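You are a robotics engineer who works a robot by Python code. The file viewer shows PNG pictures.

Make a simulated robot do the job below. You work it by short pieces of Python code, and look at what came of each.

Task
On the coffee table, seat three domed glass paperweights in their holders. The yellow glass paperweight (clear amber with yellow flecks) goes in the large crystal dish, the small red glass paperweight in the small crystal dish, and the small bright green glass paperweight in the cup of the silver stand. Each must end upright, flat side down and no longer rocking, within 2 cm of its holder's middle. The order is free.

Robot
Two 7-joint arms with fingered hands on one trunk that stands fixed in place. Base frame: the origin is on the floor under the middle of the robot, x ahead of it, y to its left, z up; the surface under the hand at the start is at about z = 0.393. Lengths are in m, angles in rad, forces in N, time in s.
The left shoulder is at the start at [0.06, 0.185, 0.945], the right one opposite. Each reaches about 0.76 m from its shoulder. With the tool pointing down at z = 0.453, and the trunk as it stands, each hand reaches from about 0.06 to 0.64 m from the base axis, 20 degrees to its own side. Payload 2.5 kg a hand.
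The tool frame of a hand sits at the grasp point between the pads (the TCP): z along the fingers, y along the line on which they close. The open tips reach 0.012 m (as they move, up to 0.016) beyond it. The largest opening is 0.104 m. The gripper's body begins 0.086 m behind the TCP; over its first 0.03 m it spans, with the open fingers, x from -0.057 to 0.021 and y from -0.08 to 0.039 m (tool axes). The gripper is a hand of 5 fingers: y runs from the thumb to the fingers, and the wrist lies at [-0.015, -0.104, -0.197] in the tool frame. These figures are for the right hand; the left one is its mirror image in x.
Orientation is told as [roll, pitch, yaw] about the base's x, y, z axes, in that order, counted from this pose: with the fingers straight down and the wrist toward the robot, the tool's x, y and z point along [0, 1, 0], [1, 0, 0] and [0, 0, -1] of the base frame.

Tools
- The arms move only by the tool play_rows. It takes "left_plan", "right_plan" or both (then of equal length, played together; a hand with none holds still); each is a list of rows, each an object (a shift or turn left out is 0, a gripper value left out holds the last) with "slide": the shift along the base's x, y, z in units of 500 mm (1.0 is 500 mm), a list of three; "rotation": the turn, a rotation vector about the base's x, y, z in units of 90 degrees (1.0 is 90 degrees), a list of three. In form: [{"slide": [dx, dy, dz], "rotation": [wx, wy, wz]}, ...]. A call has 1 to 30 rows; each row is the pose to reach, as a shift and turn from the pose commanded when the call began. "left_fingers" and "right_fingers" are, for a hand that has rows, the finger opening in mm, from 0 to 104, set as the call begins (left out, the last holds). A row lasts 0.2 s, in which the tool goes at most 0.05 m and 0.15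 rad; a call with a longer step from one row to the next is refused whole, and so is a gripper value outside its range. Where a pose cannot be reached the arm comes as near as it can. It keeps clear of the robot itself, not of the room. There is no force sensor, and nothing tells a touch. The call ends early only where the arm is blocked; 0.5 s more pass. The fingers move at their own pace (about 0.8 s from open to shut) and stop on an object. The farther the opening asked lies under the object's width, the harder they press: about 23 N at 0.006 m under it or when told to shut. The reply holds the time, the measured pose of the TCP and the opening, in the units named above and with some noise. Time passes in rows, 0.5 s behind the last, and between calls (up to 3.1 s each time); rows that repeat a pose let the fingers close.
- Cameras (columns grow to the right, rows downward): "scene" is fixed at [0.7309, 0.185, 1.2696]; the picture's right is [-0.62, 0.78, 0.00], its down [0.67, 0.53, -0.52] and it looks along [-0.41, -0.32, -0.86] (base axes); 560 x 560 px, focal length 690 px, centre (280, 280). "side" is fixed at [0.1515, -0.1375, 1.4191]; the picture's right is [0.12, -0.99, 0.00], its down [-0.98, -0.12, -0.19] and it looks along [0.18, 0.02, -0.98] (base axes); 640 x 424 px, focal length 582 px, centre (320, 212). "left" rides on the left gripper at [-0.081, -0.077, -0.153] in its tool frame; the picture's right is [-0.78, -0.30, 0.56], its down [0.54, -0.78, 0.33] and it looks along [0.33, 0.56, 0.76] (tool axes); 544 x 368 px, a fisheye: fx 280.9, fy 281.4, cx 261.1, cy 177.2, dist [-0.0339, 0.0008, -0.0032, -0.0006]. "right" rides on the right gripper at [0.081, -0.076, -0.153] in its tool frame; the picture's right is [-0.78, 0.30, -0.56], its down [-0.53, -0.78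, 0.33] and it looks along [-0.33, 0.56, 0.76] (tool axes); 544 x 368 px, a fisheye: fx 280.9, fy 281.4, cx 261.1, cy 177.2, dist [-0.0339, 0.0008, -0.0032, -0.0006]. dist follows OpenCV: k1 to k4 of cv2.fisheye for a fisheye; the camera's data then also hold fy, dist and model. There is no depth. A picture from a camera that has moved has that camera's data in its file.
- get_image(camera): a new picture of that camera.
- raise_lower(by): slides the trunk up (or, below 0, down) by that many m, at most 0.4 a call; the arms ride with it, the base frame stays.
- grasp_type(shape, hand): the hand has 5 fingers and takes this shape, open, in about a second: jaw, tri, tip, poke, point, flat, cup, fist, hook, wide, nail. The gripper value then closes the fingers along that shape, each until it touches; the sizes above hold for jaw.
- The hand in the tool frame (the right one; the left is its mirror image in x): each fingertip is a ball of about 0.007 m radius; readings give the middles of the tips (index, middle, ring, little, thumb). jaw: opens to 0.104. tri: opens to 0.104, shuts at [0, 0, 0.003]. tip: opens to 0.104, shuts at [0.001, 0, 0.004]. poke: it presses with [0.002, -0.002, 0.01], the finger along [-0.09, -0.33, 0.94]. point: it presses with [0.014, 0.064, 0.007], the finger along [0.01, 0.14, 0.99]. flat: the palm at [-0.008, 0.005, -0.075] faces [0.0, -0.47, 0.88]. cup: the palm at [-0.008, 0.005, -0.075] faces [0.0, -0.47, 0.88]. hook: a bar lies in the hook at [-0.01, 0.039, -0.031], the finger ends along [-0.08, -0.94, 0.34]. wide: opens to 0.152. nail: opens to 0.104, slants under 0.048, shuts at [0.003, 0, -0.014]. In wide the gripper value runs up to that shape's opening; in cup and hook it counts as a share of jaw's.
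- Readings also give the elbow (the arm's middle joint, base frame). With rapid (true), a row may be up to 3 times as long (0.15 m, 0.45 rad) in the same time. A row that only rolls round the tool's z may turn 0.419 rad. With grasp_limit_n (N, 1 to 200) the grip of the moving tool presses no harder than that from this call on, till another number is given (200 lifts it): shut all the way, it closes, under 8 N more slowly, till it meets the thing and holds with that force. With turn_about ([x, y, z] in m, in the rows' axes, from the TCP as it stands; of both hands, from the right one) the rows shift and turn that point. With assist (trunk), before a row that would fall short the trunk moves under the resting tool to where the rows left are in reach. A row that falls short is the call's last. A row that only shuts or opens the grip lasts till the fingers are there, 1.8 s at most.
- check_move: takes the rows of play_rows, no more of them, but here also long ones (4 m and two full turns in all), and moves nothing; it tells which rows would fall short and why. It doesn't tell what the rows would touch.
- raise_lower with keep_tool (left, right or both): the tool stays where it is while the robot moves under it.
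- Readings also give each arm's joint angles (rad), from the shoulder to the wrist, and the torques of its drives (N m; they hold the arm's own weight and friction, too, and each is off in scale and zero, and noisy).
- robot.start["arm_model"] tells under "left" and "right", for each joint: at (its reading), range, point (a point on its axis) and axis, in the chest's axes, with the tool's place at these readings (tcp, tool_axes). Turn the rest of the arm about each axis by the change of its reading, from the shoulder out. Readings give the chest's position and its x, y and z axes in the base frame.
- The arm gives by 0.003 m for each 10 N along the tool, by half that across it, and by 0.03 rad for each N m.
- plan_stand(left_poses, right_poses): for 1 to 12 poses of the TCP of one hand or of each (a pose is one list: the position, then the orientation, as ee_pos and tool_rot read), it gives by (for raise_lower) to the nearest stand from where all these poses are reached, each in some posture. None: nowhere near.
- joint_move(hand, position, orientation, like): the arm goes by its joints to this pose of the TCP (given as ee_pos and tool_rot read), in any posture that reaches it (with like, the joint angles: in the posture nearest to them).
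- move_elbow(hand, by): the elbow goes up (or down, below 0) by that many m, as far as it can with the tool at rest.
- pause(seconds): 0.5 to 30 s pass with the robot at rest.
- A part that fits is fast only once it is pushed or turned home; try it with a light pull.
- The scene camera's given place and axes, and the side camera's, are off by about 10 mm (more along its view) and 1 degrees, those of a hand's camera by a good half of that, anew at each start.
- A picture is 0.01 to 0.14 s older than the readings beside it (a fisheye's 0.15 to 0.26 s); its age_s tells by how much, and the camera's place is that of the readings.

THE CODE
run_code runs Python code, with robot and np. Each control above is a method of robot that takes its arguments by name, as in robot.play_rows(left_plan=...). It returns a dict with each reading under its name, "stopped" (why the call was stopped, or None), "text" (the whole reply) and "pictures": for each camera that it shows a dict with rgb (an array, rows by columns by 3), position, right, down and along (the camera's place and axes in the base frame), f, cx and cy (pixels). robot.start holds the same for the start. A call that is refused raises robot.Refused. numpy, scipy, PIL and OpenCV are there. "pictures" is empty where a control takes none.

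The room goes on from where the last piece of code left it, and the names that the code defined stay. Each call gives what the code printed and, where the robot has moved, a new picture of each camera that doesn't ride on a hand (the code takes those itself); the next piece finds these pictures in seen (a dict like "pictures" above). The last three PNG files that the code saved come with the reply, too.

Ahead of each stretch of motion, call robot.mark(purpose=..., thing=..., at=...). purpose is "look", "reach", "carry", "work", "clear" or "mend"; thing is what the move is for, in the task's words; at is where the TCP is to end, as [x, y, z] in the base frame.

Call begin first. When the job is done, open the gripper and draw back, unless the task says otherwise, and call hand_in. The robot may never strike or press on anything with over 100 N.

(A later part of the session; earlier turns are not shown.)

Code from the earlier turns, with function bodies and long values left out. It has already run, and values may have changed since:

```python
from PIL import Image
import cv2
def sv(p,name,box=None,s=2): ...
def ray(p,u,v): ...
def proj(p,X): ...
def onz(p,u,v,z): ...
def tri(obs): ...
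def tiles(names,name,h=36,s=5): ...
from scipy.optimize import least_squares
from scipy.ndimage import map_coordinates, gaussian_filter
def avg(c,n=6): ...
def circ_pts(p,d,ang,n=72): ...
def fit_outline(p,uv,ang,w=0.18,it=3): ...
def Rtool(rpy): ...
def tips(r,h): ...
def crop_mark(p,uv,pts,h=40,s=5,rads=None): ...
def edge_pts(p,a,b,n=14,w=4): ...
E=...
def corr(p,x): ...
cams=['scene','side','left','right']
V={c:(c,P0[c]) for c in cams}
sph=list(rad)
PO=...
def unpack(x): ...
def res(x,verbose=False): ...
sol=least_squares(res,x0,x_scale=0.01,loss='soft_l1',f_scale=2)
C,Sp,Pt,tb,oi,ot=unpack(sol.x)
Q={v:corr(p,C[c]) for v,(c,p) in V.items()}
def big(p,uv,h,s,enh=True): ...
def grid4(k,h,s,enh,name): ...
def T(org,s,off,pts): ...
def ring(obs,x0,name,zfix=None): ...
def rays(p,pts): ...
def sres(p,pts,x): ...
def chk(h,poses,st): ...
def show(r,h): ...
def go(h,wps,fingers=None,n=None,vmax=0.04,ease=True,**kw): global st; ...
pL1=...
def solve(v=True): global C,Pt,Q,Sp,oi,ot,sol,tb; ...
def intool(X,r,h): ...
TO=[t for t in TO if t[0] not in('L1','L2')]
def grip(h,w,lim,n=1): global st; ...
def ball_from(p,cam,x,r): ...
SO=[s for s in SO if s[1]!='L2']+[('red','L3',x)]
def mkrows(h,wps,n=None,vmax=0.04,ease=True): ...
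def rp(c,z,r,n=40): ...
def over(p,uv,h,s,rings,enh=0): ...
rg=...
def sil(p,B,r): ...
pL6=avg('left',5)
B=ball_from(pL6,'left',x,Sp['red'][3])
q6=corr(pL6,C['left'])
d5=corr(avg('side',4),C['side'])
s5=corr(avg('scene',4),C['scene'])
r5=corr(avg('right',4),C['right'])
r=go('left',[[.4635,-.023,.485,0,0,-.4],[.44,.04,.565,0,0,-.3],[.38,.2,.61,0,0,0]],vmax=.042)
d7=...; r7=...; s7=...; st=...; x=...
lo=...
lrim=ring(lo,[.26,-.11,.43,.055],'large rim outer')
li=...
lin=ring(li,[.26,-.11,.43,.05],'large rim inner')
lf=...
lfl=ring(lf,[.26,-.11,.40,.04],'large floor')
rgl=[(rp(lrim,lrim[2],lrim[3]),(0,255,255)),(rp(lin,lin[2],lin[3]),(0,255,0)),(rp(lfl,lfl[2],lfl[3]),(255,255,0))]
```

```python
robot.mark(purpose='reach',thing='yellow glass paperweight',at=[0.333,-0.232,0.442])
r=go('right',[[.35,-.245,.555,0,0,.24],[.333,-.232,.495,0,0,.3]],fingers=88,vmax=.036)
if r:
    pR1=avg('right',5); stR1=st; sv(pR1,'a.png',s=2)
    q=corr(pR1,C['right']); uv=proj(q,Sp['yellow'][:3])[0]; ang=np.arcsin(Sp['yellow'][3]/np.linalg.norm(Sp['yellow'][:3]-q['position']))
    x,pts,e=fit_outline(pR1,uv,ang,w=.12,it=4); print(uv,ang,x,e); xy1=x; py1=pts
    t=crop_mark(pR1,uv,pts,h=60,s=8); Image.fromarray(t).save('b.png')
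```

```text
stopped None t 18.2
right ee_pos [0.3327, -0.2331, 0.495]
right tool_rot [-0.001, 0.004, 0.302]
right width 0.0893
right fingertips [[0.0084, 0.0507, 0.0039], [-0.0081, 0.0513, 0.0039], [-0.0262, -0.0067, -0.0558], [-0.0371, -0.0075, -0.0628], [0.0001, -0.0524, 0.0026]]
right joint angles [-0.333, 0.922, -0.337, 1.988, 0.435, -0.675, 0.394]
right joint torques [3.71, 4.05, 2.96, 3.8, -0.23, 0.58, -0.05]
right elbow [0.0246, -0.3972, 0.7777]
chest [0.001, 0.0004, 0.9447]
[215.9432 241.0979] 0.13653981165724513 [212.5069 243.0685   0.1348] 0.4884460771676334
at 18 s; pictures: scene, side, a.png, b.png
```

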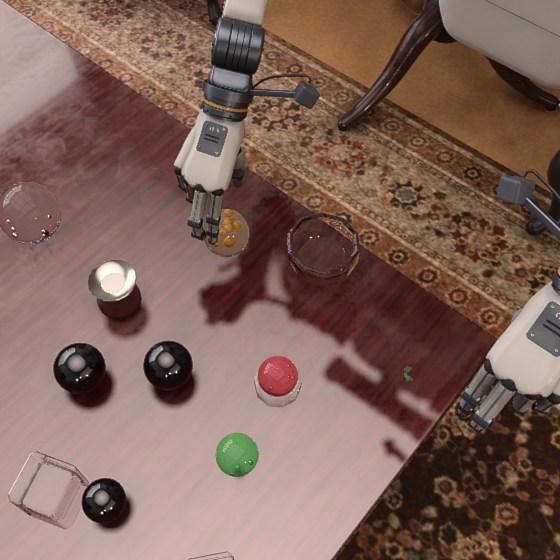

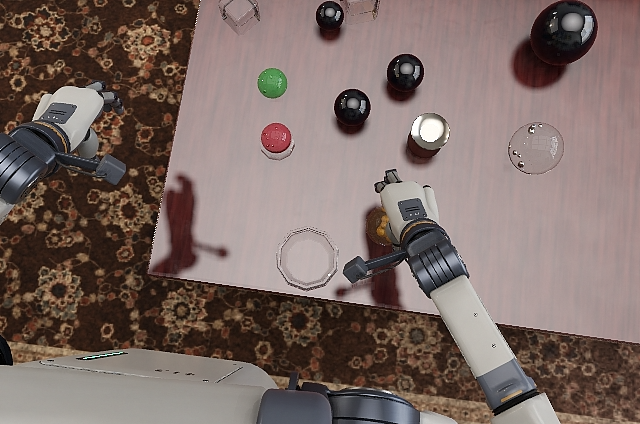

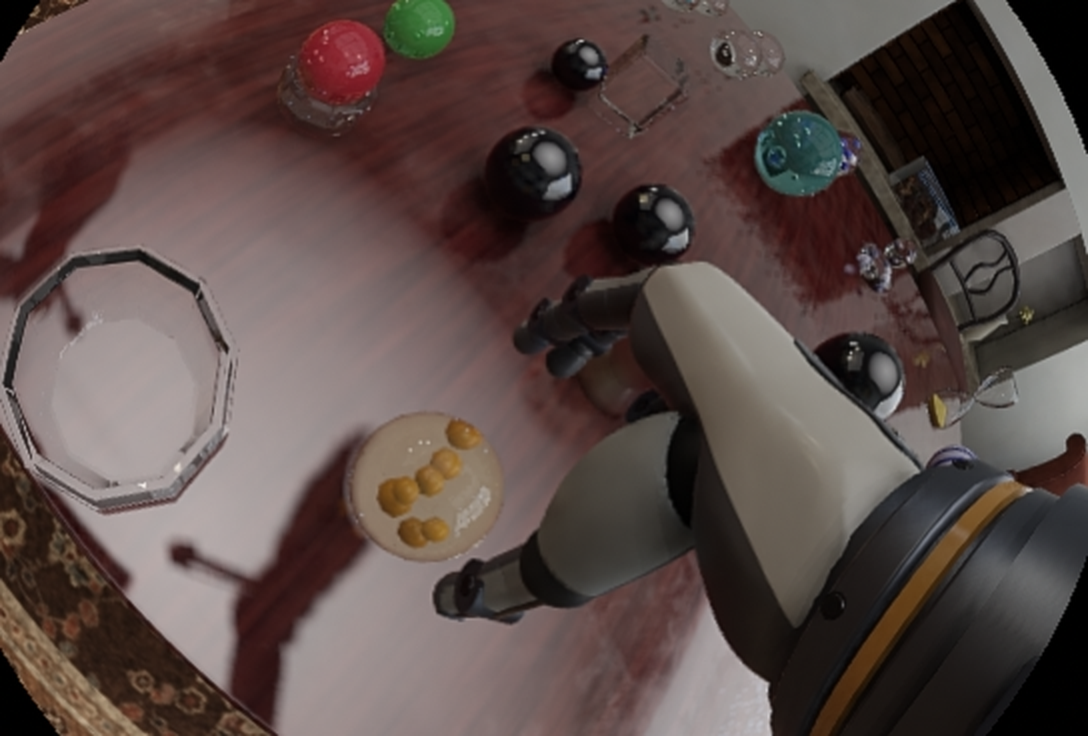

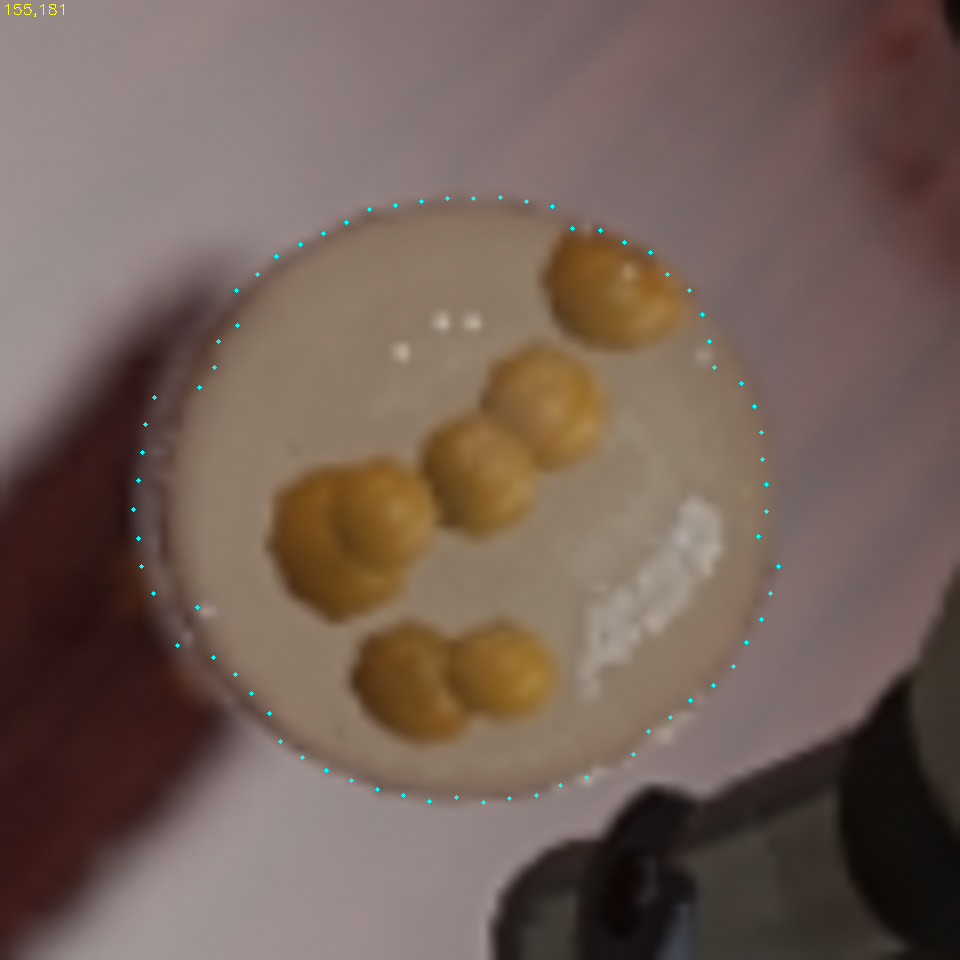

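```python
def circfit(p,pts,uv,ang):
    R=rays(p,pts)
    s=least_squares(lambda x:(np.arccos(np.clip(R@ray(p,x[0],x[1]),-1,1))-x[2])*p['f'],[*uv,ang],loss='cauchy',f_scale=0.4,x_scale=[1,1,0.003]); return s.x
xy1=circfit(pR1,T((155,181),8,(0,0),[(160,500),(190,375),(270,260),(470,196),(620,235),(735,345),(778,500),(748,640),(660,745),(470,803),(325,770),(205,655)]),(213,243),.135); print(xy1)
V['R1']=('right',pR1); SO.append(('yellow','R1',xy1)); q=corr(pR1,C['right'])
for k in ['b1','b2','b3','green']:
    uv=proj(q,Sp[k][:3])[0]; ang=np.arcsin(Sp[k][3]/np.linalg.norm(Sp[k][:3]-q['position']))
    x,pts,e=fit_outline(pR1,uv,ang,w=.2,it=4); print(k,uv,ang,x,e); SO.append((k,'R1',x))
# red in its dish as one more reference
sph.append('red2'); X2=np.array([.4635,-.0242,.4376])
xs=np.insert(sol.x,24+4*6,[*X2,.027]); sol.x=xs
V['L6']=('left',pL6)
for v,p,c in [('scene',s7,'scene'),('side',d7,'side'),('right',r7,'right'),('L6',pL6,'left'),('R1',pR1,'right')]:
    q=corr(p,C[c]); x,pts,e=fit_outline(p,proj(q,X2)[0],np.arcsin(.027/np.linalg.norm(X2-q['position'])),w=.15,it=4); SO.append(('red2',v,x))
HV=['left','right','L3','L4','L6','R1']
res0=res
def res(x,verbose=False):
    C,Sp,Pt,tb,oi,ot=unpack(x); nz=x[-6*len(HV):].reshape(-1,6)
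    Q={v:corr(p,C[c]+(nz[HV.index(v)] if v in HV else 0)) for v,(c,p) in V.items()}; r=list((nz/[.0006,.0006,.0006,.0015,.0015,.0015]).ravel())
    for c in cams:
        s=1 if c in('scene','side') else 0.55
        r+=list(C[c]/(s*np.array([.007,.007,.016,.012,.012,.012])))
    for k,v,f in SO:
        X=Sp[k][:3]; e=proj(Q[v],X)[0]-f[:2]; ea=(np.arcsin(Sp[k][3]/np.linalg.norm(X-Q[v]['position']))-f[2])*Q[v]['f']
        r+=list(e/0.4)+[ea/0.35]
        if verbose: print(k,v,e.round(2),round(ea,2))
    for k,obs in PO.items():
        for v,uv in obs:
            e=proj(Q[v],Pt[k])[0]-uv; r+=list(e/0.6)
    for v,st_,h,i,uv,sg in TO:
        o=np.array(oi if i<4 else ot)*([1,1,1] if h=='right' else [-1,1,1])
        e=proj(Q[v],tips(st_,h)[i]+Rtool(st_[h+'_tool_rot'])@o)[0]-uv; r+=list(e/sg)
    r+=list(oi/0.002)+list(ot/0.002)
    zt,xf,yl,th=tb; r.append((zt-0.393)/0.002)
    for (v,e),pts in E.items():
        d=rays(Q[v],pts); W=Q[v]['position']+d*((zt-Q[v]['position'][2])/d[:,2])[:,None]
        d=W[:,0]*np.cos(th)+W[:,1]*np.sin(th)-xf if e=='front' else -W[:,0]*np.sin(th)+W[:,1]*np.cos(th)-yl
        r+=list(d/0.004)
    for k in ['b1','b2','b3']: r.append((Sp[k][2]-Sp[k][3]-zt+0.001)/0.003)
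    return np.array(r)
sol.x=np.concatenate([sol.x,np.zeros(6*len(HV))])
def solve(vb=True):
    global sol,C,Sp,Pt,tb,oi,ot,Q
    sol=least_squares(res,sol.x,x_scale=0.01,loss='soft_l1',f_scale=2)
    if vb: res(sol.x,True)
    C,Sp,Pt,tb,oi,ot=unpack(sol.x); nz=sol.x[-6*len(HV):].reshape(-1,6)
    Q={v:corr(p,C[c]+(nz[HV.index(v)] if v in HV else 0)) for v,(c,p) in V.items()}
    for k in C: print(k,C[k])
    for k in Sp: print(k,Sp[k])
    print(nz); print(Pt,tb,oi,ot,sol.cost)
solve()
sv(pR1,'a.png',box=(0,115,125,265),s=8)
sv(pR1,'b.png',box=(130,0,240,75),s=10)
```

```text
[213.1035 243.1687   0.1369]
b1 [269.4227  85.4127] 0.08395052050379052 [266.3323  86.1911   0.0837] 0.3453806973944282
b2 [329.2174 111.8303] 0.07323042457791973 [325.8028 111.4111   0.0701] 0.28344430590322955
b3 [292.276   32.1595] 0.046737042129743764 [289.0848  32.1781   0.0466] 0.2700750056063061
green [212.6015  11.6818] 0.06033703455037356 [208.9701  12.4482   0.0608] 0.24254114721432346
yellow scene [-0.03 -0.08] -0.17
yellow side [0.3  0.16] 0.24
yellow right [0.12 0.09] 0.12
red scene [ 0.05 -0.02] -0.02
red side [ 0.13 -0.06] 0.09
green scene [0.04 0.01] 0.05
green side [-0.03 -0.23] -0.03
green left [0.11 0.08] 0.09
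green right [-0.16  0.1 ] -0.02
b1 scene [-0.32 -0.13] -0.06
b1 side [-0.04 -0.08] -0.08
b1 left [-0.15  0.42] 0.15
b1 right [-0.04  0.02] -0.05
b2 scene [0.07 0.15] -0.34
b2 side [-0.23  0.01] -0.23
b2 left [-0.04 -0.3 ] -0.12
b2 right [-0.39 -0.04] 0.11
b3 scene [-0.01  0.02] -0.53
b3 side [-0.13 -0.08] -0.2
b3 left [-0.02 -0.25] 0.17
b3 right [-0.22 -0.03] 0.08
red L3 [-0.02  0.03] -0.02
b1 L4 [ 0.   -0.14] -0.03
b3 L4 [0.17 0.07] 0.5
yellow R1 [-0.16 -0.29] -0.1
b1 R1 [-0.17 -0.06] 0.09
b2 R1 [0.44 0.46] 0.75
b3 R1 [0.12 0.08] 0.06
green R1 [0.15 0.04] -0.09
red2 scene [0.02 0.09] 0.15
red2 side [0.03 0.1 ] 0.02
red2 right [0.02 0.2 ] 0.05
red2 L6 [0.01 0.04] -0.0
red2 R1 [ 0.17 -0.15] -0.19
scene [ 0.003   0.0034 -0.021  -0.0126  0.0013 -0.0198]
side [ 0.001  -0.0002 -0.0021  0.0044  0.0019 -0.0069]
left [-0.0036  0.0034  0.0013  0.0002 -0.0032  0.0056]
right [ 0.0042 -0.0022 -0.0081 -0.0041  0.0056  0.0008]
yellow [ 0.332  -0.2333  0.4287  0.0349]
red [0.2272 0.1383 0.4146 0.0271]
green [ 0.5725 -0.0004  0.4179  0.0273]
b1 [ 0.5422 -0.1508  0.424   0.0326]
b2 [ 0.6202 -0.2392  0.4238  0.0331]
b3 [ 0.7193 -0.0883  0.418   0.0257]
red2 [ 0.4631 -0.024   0.4362  0.0268]
[[-0.0003  0.      0.0001  0.     -0.0008  0.0002]
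 [-0.0005  0.0003 -0.0001 -0.0001 -0.0017 -0.0025]
 [-0.0001  0.0001 -0.     -0.0001 -0.0001  0.    ]
 [ 0.0003 -0.0002 -0.0001  0.0003  0.0007  0.0001]
 [ 0.      0.0001 -0.     -0.0002  0.     -0.    ]
 [ 0.0006 -0.0004  0.0001 -0.0001  0.0021  0.0026]]
{'cupfloor': array([ 0.5056, -0.2913,  0.4417])} [ 0.3926  0.1989  0.1754 -0.0144] [0.0003 0.0014 0.0002] [-0.0003 -0.0015  0.0007] 26.746140878413375
at 18 s; pictures: a.png, b.png
```

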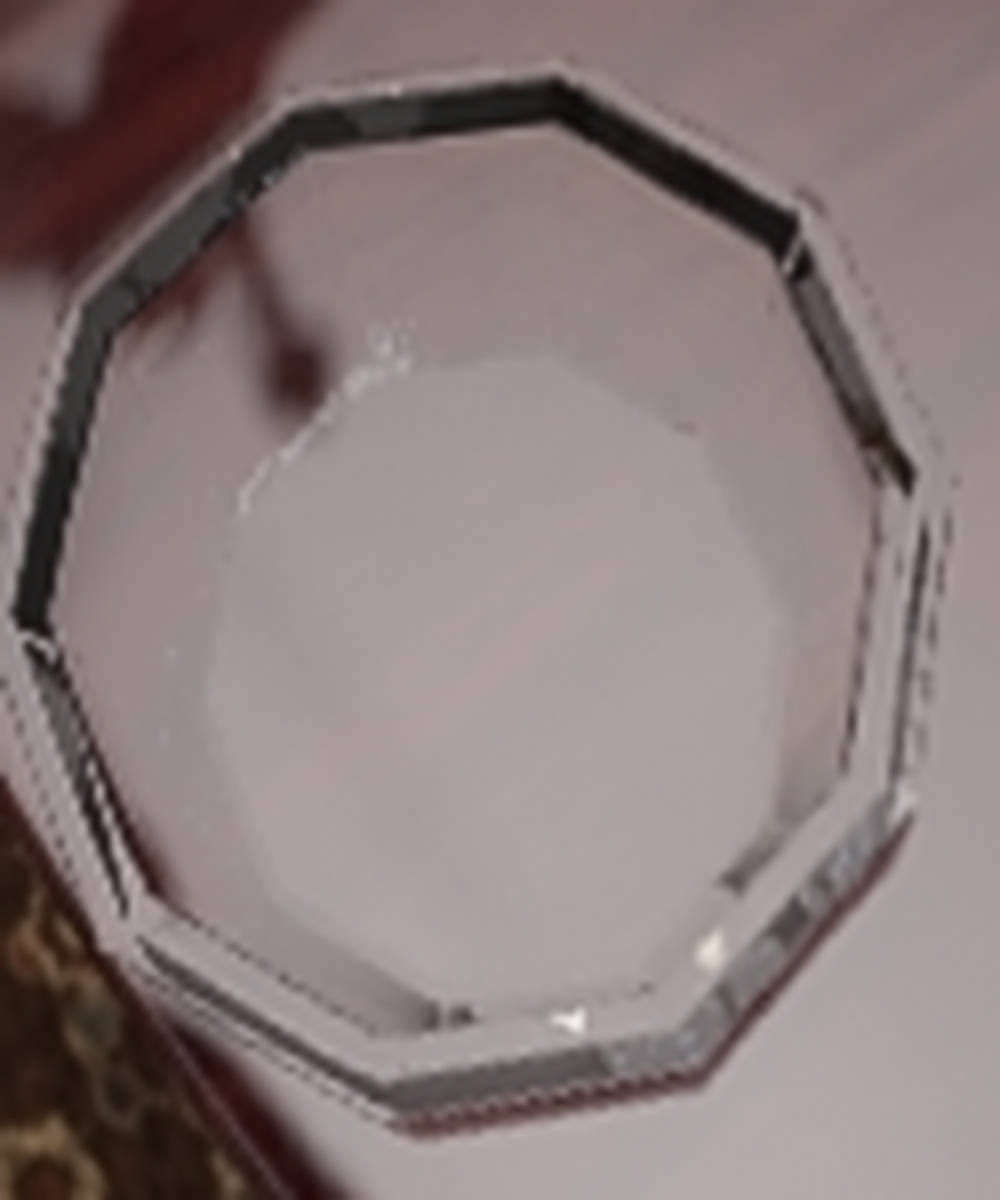

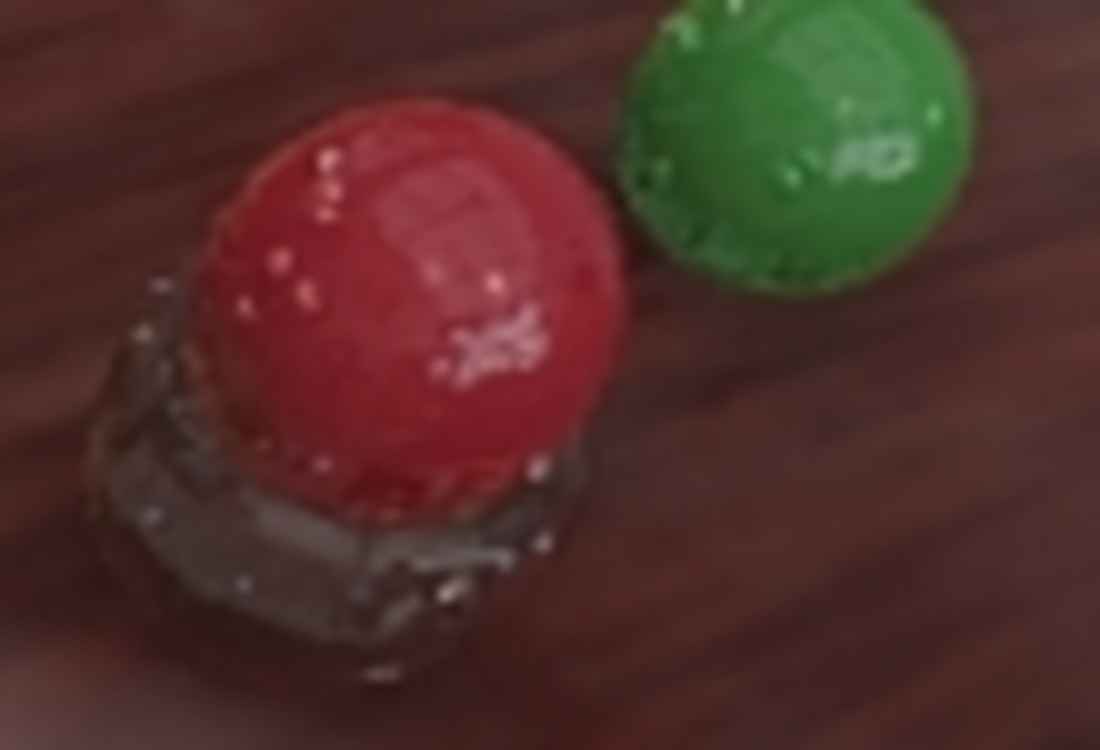

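```python
Q['L1']=corr(pL1,C['left'])
lo2=lo+[('R1',T((0,115),8,(0,0),[(560,62),(812,190),(955,480),(918,805),(695,1075),(395,1122),(115,945),(280,100),(70,300)]))]
li2=li+[('R1',T((0,115),8,(0,0),[(555,122),(780,262),(880,490),(840,780),(660,990),(380,1035),(150,895),(48,630),(112,335),(305,152)]))]
lf2=lf+[('R1',T((0,115),8,(0,0),[(545,358),(698,432),(780,610),(775,820),(265,890),(205,690),(243,510),(380,378)]))]
lrim=ring(lo2,[.26,-.11,.43,.055],'outer');lin=ring(li2,[.26,-.11,.43,.05],'inner');lfl=ring(lf2,[.26,-.11,.40,.04],'floor')
r=go('right',[[.3325,-.2328,.441,0,0,.3]],fingers=84,n=5)
pR2=avg('right',5); stR2=st
q=corr(pR2,C['right']); uv=proj(q,Sp['yellow'][:3])[0]
print(intool(Sp['yellow'][:3],st,'right'))
Image.fromarray(over(q,uv,75,7,[(sil(q,Sp['yellow'][:3],.0349),(0,255,255)),(tips(st,'right'),(0,255,0))])).save('a.png')
```

```text
outer [ 0.2586 -0.1069  0.4391  0.055 ] rms 1.05
inner [ 0.2585 -0.1063  0.4391  0.0473] rms 0.88
floor [ 0.2589 -0.1062  0.3978  0.0384] rms 0.88
stopped None t 19.5
right ee_pos [0.3326, -0.234, 0.4419]
right tool_rot [-0.001, 0.004, 0.299]
right width 0.0844
right fingertips [[0.0088, 0.0482, 0.0037], [-0.0095, 0.0478, 0.0041], [-0.0251, -0.0079, -0.0545], [-0.0352, -0.0076, -0.0614], [0.0, -0.05, 0.0034]]
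right joint angles [-0.274, 0.817, -0.426, 1.775, 0.401, -0.545, 0.323]
right joint torques [2.92, 3.76, 2.79, 3.66, -0.21, 0.76, -0.06]
right elbow [0.0262, -0.3764, 0.7566]
chest [0.001, 0.0004, 0.9447]
[ 0.0008 -0.0003  0.0132]
at 20 s; pictures: scene, side, a.png
```

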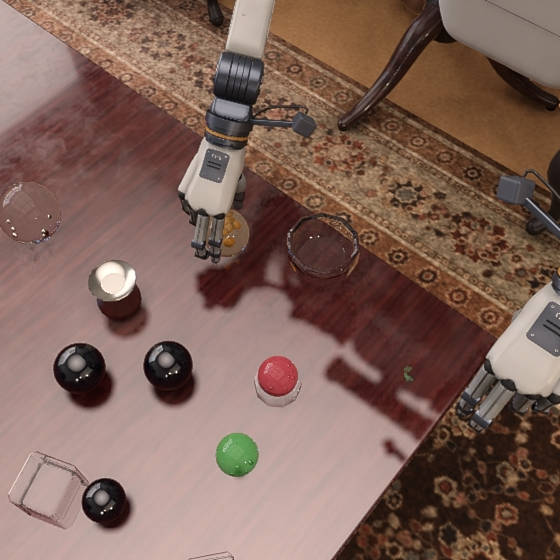

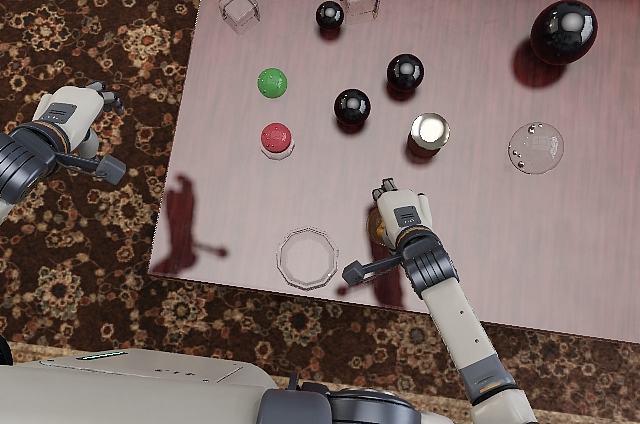

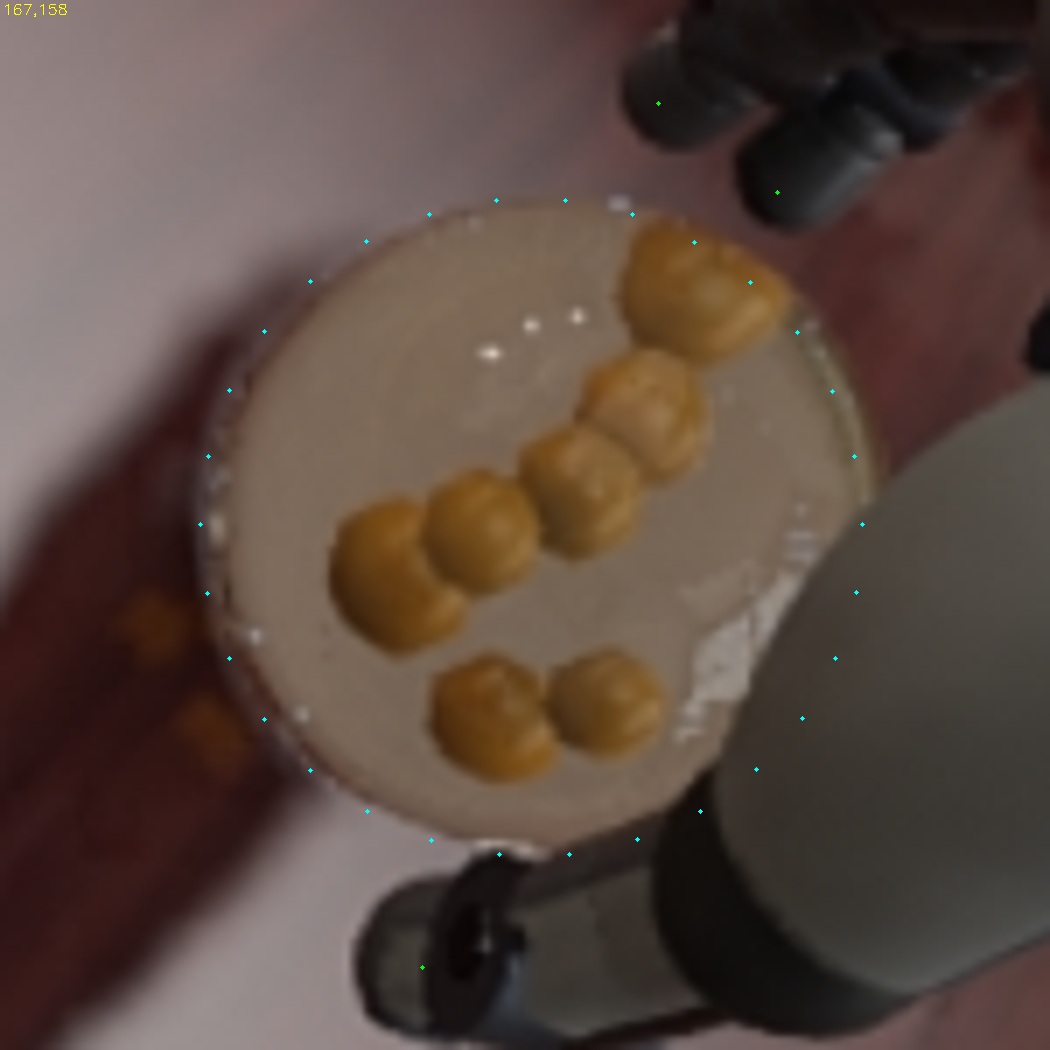

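```python
grip('right',0,20)
pR3=avg('right',5); stR3=st
q=corr(pR3,C['right'])
Image.fromarray(over(q,uv,75,7,[(sil(q,Sp['yellow'][:3],.0349),(0,255,255)),(tips(st,'right'),(0,255,0))])).save('a.png')
```

```text
stopped None t 21.0
right ee_pos [0.3326, -0.234, 0.4421]
right tool_rot [-0.002, 0.004, 0.299]
right width 0.0594
right fingertips [[0.0087, 0.0348, 0.0045], [-0.0094, 0.0356, 0.0037], [-0.0253, -0.0067, -0.0565], [-0.0362, -0.0075, -0.0632], [-0.0001, -0.0384, 0.0034]]
right joint angles [-0.274, 0.815, -0.424, 1.775, 0.401, -0.545, 0.323]
right joint torques [2.7, 4.46, 2.96, 4.04, -0.13, 0.62, -0.02]
right elbow [0.0262, -0.3764, 0.7566]
chest [0.0009, 0.0004, 0.9447]
at 21 s; pictures: scene, side, a.png
```

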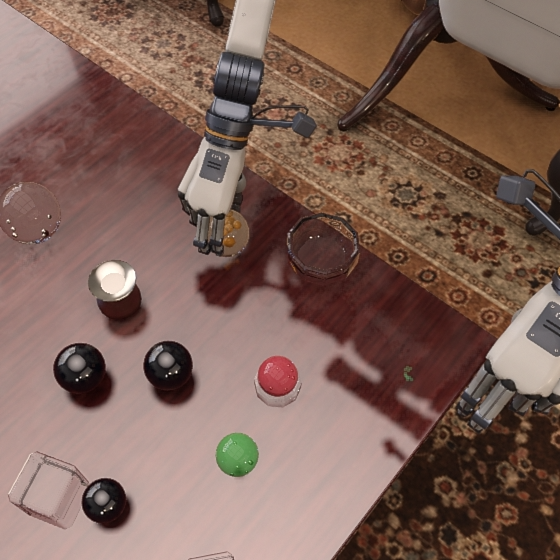

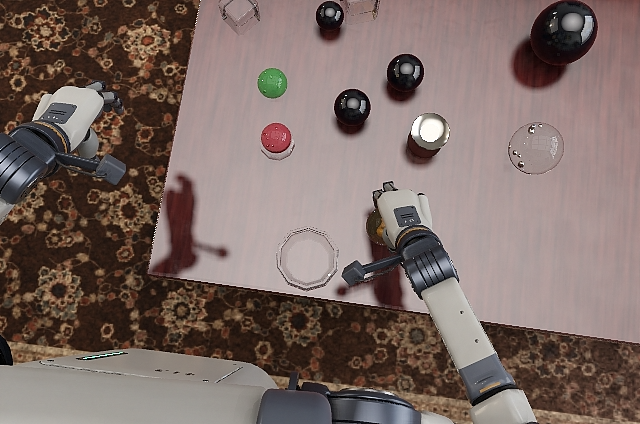

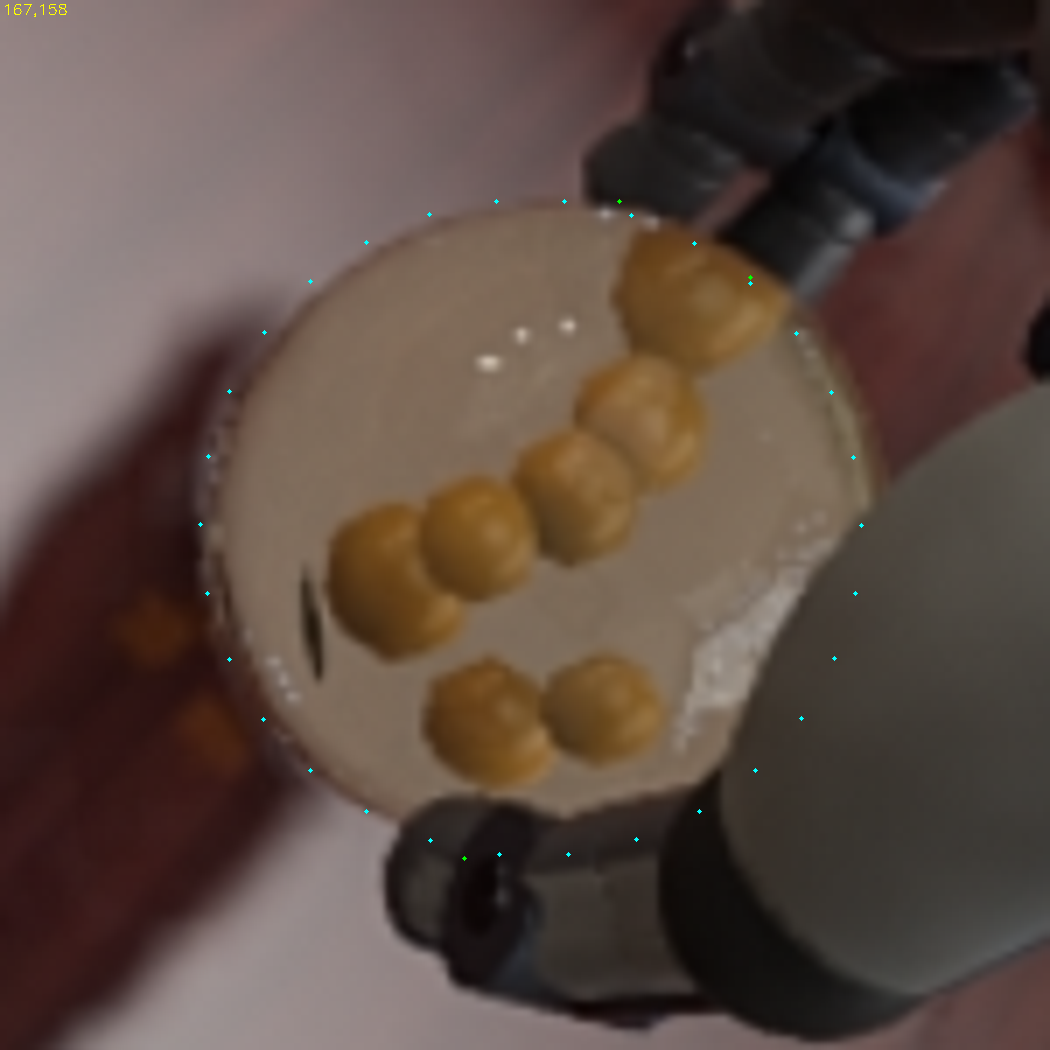

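```python
robot.mark(purpose='carry',thing='yellow glass paperweight',at=[0.259,-0.106,0.448])
r=go('right',[[.3325,-.2328,.454,0,0,.3]],n=4)
pR4=avg('right',5); stR4=st
def shift(pa,pb,box):
    a=cv2.cvtColor(pa['rgb'],cv2.COLOR_RGB2Lab)[...,2].astype(np.float32);b=cv2.cvtColor(pb['rgb'],cv2.COLOR_RGB2Lab)[...,2].astype(np.float32)
    a=gaussian_filter(a,.7);b=gaussian_filter(b,.7)
    ys,xs=np.mgrid[box[1]:box[3],box[0]:box[2]]; cx,cy=xs.mean(),ys.mean(); A=a[ys,xs]; A=(A-A.mean())/A.std()
    def f(x):
        c,s=np.cos(x[3])*x[2],np.sin(x[3])*x[2]
        Bv=map_coordinates(b,[cy+x[1]+s*(xs-cx)+c*(ys-cy),cx+x[0]+c*(xs-cx)-s*(ys-cy)],order=1); return ((Bv-Bv.mean())/Bv.std()-A).ravel()
    return least_squares(f,[0,0,1,0],diff_step=None,x_scale=[1,1,.03,.03],jac='3-point').x
print(shift(pR3,pR4,(212,200,270,272)))
Image.fromarray(over(corr(pR4,C['right']),uv,75,7,[])).save('a.png')
```

```text
stopped None t 22.3
right ee_pos [0.3327, -0.2329, 0.4544]
right tool_rot [-0.002, 0.004, 0.299]
right width 0.0545
right fingertips [[0.0088, 0.0342, 0.0049], [-0.0078, 0.0343, 0.0043], [-0.0244, -0.0057, -0.0644], [-0.0362, -0.0056, -0.0701], [-0.0001, -0.0384, 0.0034]]
right joint angles [-0.29, 0.838, -0.403, 1.831, 0.403, -0.579, 0.34]
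right joint torques [5.03, 4.24, 3.8, 4.97, -0.14, 1.17, -0.04]
right elbow [0.0248, -0.3839, 0.7601]
chest [0.0012, 0.0003, 0.9447]
[-0.7751 -0.3553  0.9829  0.0012]
at 22 s; pictures: scene, side, a.png
```

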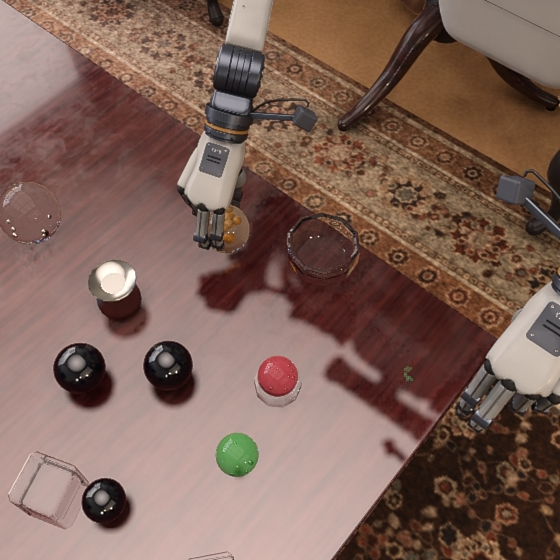

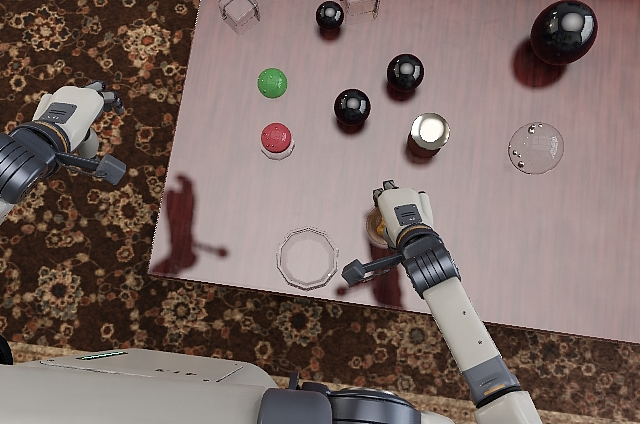

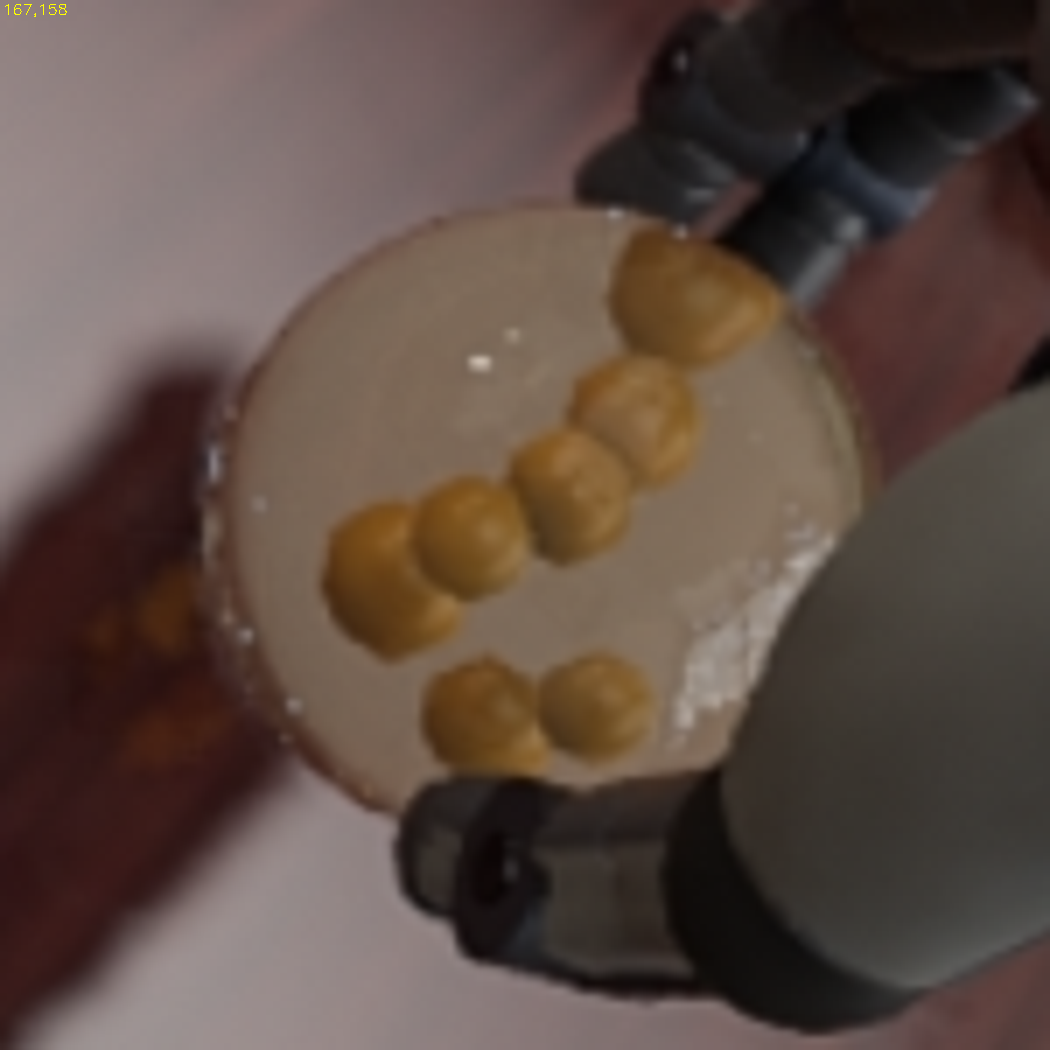

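```python
r=go('right',[[.329,-.227,.48,0,0,.31],[.314,-.201,.499,0,0,.33]],n=5)
pR5=avg('right',5); stR5=st
print(shift(pR3,pR5,(215,200,270,265)),shift(pR4,pR5,(215,200,270,265)))
Image.fromarray(over(corr(pR5,C['right']),uv,75,7,[])).save('a.png')
```

```text
stopped None t 23.7
right ee_pos [0.3142, -0.2011, 0.5001]
right tool_rot [-0.004, 0.001, 0.327]
right width 0.0543
right fingertips [[0.0088, 0.0342, 0.0049], [-0.0078, 0.0343, 0.0043], [-0.025, -0.0042, -0.066], [-0.0362, -0.0056, -0.0701], [0.0014, -0.038, 0.0027]]
right joint angles [-0.387, 0.855, -0.342, 2.089, 0.318, -0.749, 0.421]
right joint torques [3.67, 4.26, 3.7, 5.68, -0.22, 1.07, 0.0]
right elbow [0.0096, -0.3836, 0.7715]
chest [0.0011, 0.0003, 0.9447]
[-1.4065 -0.0815  1.0115  0.0086] [-0.4757  0.0555  1.0131  0.0076]
at 24 s; pictures: scene, side, a.png
```

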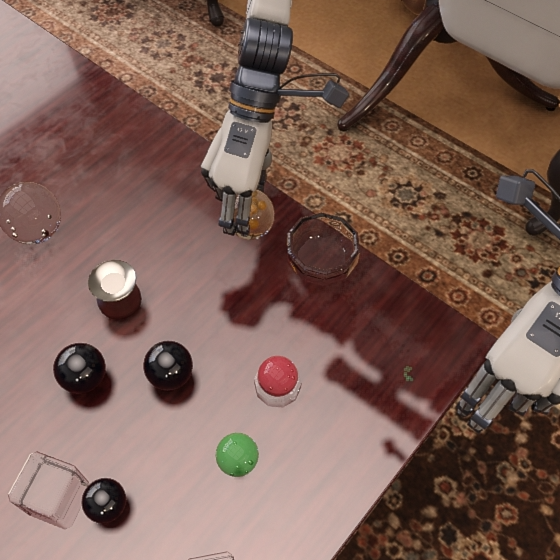

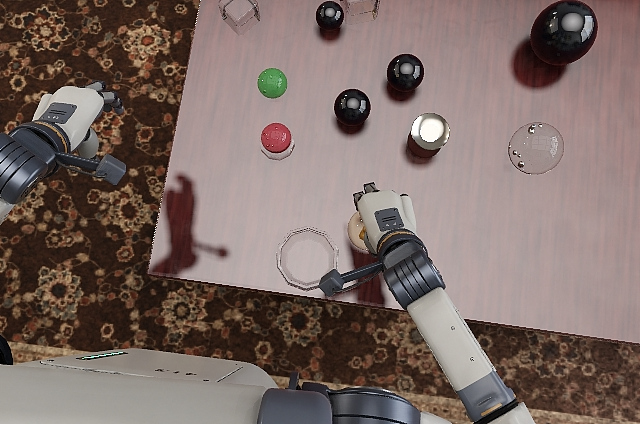

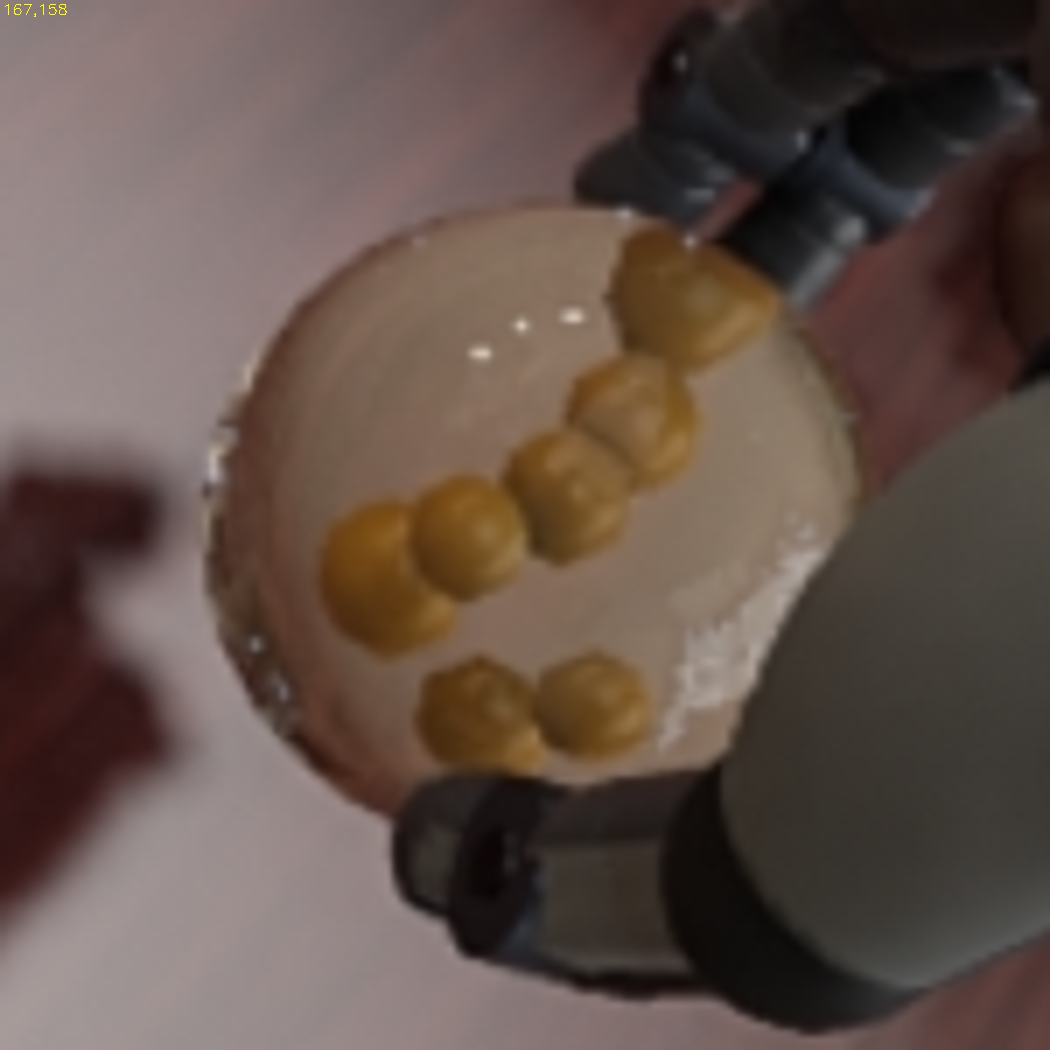

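```python
r=go('right',[[.275,-.134,.501,0,0,.38],[.2595,-.1065,.488,0,0,.4],[.2592,-.1058,.4505,0,0,.4]],n=10)
pR6=avg('right',5); stR6=st
print(shift(pR5,pR6,(215,200,270,265)))
rgl=[(rp(lin,lin[2],lin[3]),(0,255,0))]
Image.fromarray(over(corr(pR6,C['right']),(230,232),90,6,rgl)).save('a.png')
d5=corr(avg('side',4),C['side']); s5=corr(avg('scene',4),C['scene'])
Image.fromarray(np.hstack([over(d5,(307,258),45,7,rgl),over(s5,(323,246),45,7,rgl)])).save('b.png')
```

```text
stopped None t 25.8
right ee_pos [0.2605, -0.1058, 0.4538]
right tool_rot [-0.001, 0.0, 0.402]
right width 0.055
right fingertips [[0.0088, 0.0342, 0.0049], [-0.0074, 0.0333, 0.0034], [-0.025, -0.0042, -0.066], [-0.0362, -0.0056, -0.0701], [0.0014, -0.038, 0.0027]]
right joint angles [-0.442, 0.541, -0.538, 2.021, -0.065, -0.754, 0.414]
right joint torques [1.26, 1.45, 0.9, 5.02, -0.11, 0.84, -0.03]
right elbow [-0.0278, -0.3154, 0.7239]
chest [0.0009, 0.0004, 0.9449]
[-0.5245  0.1095  0.9791  0.0004]
at 26 s; pictures: scene, side, a.png, b.png
```

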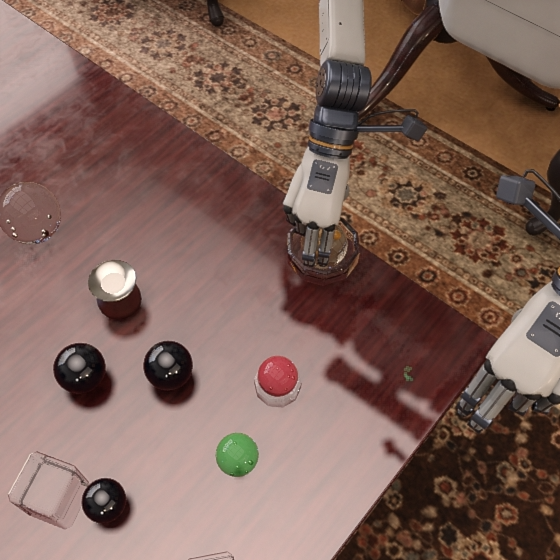

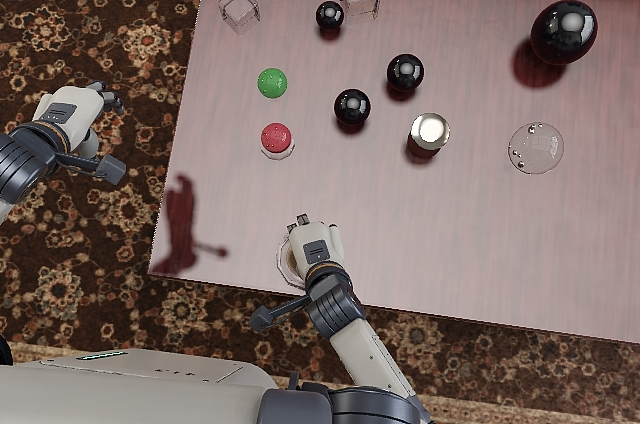

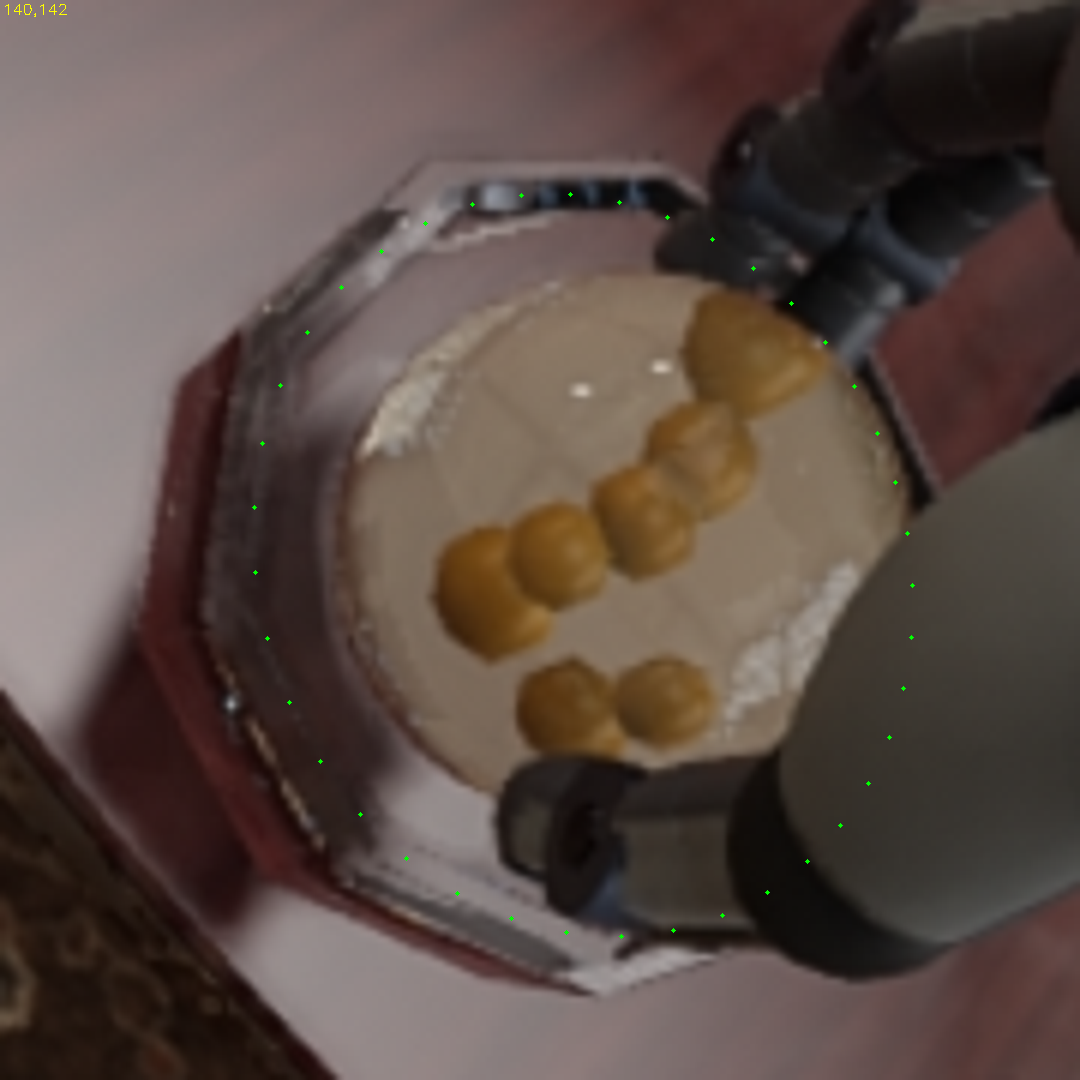

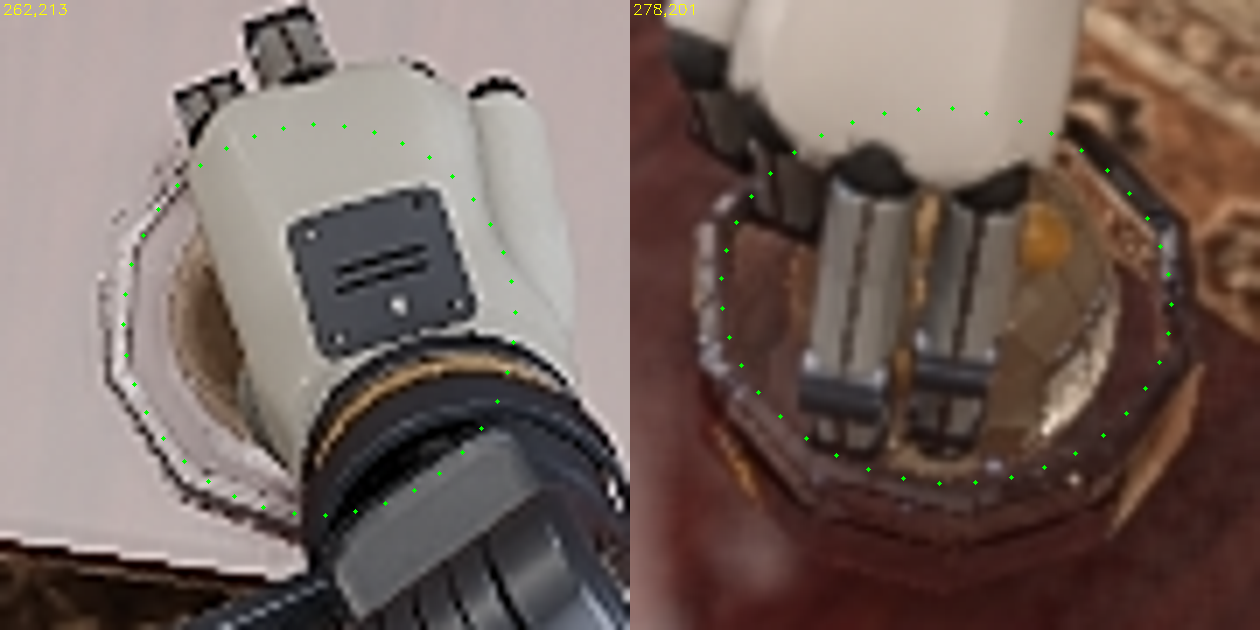

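```python
r=go('right',[[.2592,-.1058,.4492,0,0,.4]],n=1)
pR7=avg('right',5); stR7=st
print(shift(pR6,pR7,(215,200,270,265)))
```

```text
stopped None t 26.1
right ee_pos [0.2604, -0.1058, 0.4536]
right tool_rot [-0.001, 0.0, 0.402]
right width 0.055
right fingertips [[0.0088, 0.0342, 0.0049], [-0.0074, 0.0333, 0.0034], [-0.025, -0.0042, -0.066], [-0.0362, -0.0056, -0.0701], [0.0014, -0.038, 0.0027]]
right joint angles [-0.442, 0.541, -0.538, 2.021, -0.063, -0.752, 0.412]
right joint torques [0.78, 1.81, 0.77, 3.52, -0.07, 0.58, -0.04]
right elbow [-0.0232, -0.3151, 0.7267]
chest [0.0009, 0.0004, 0.9448]
[ 0.3867  0.0255  1.0071 -0.0002]
at 26 s; pictures: scene, side
```

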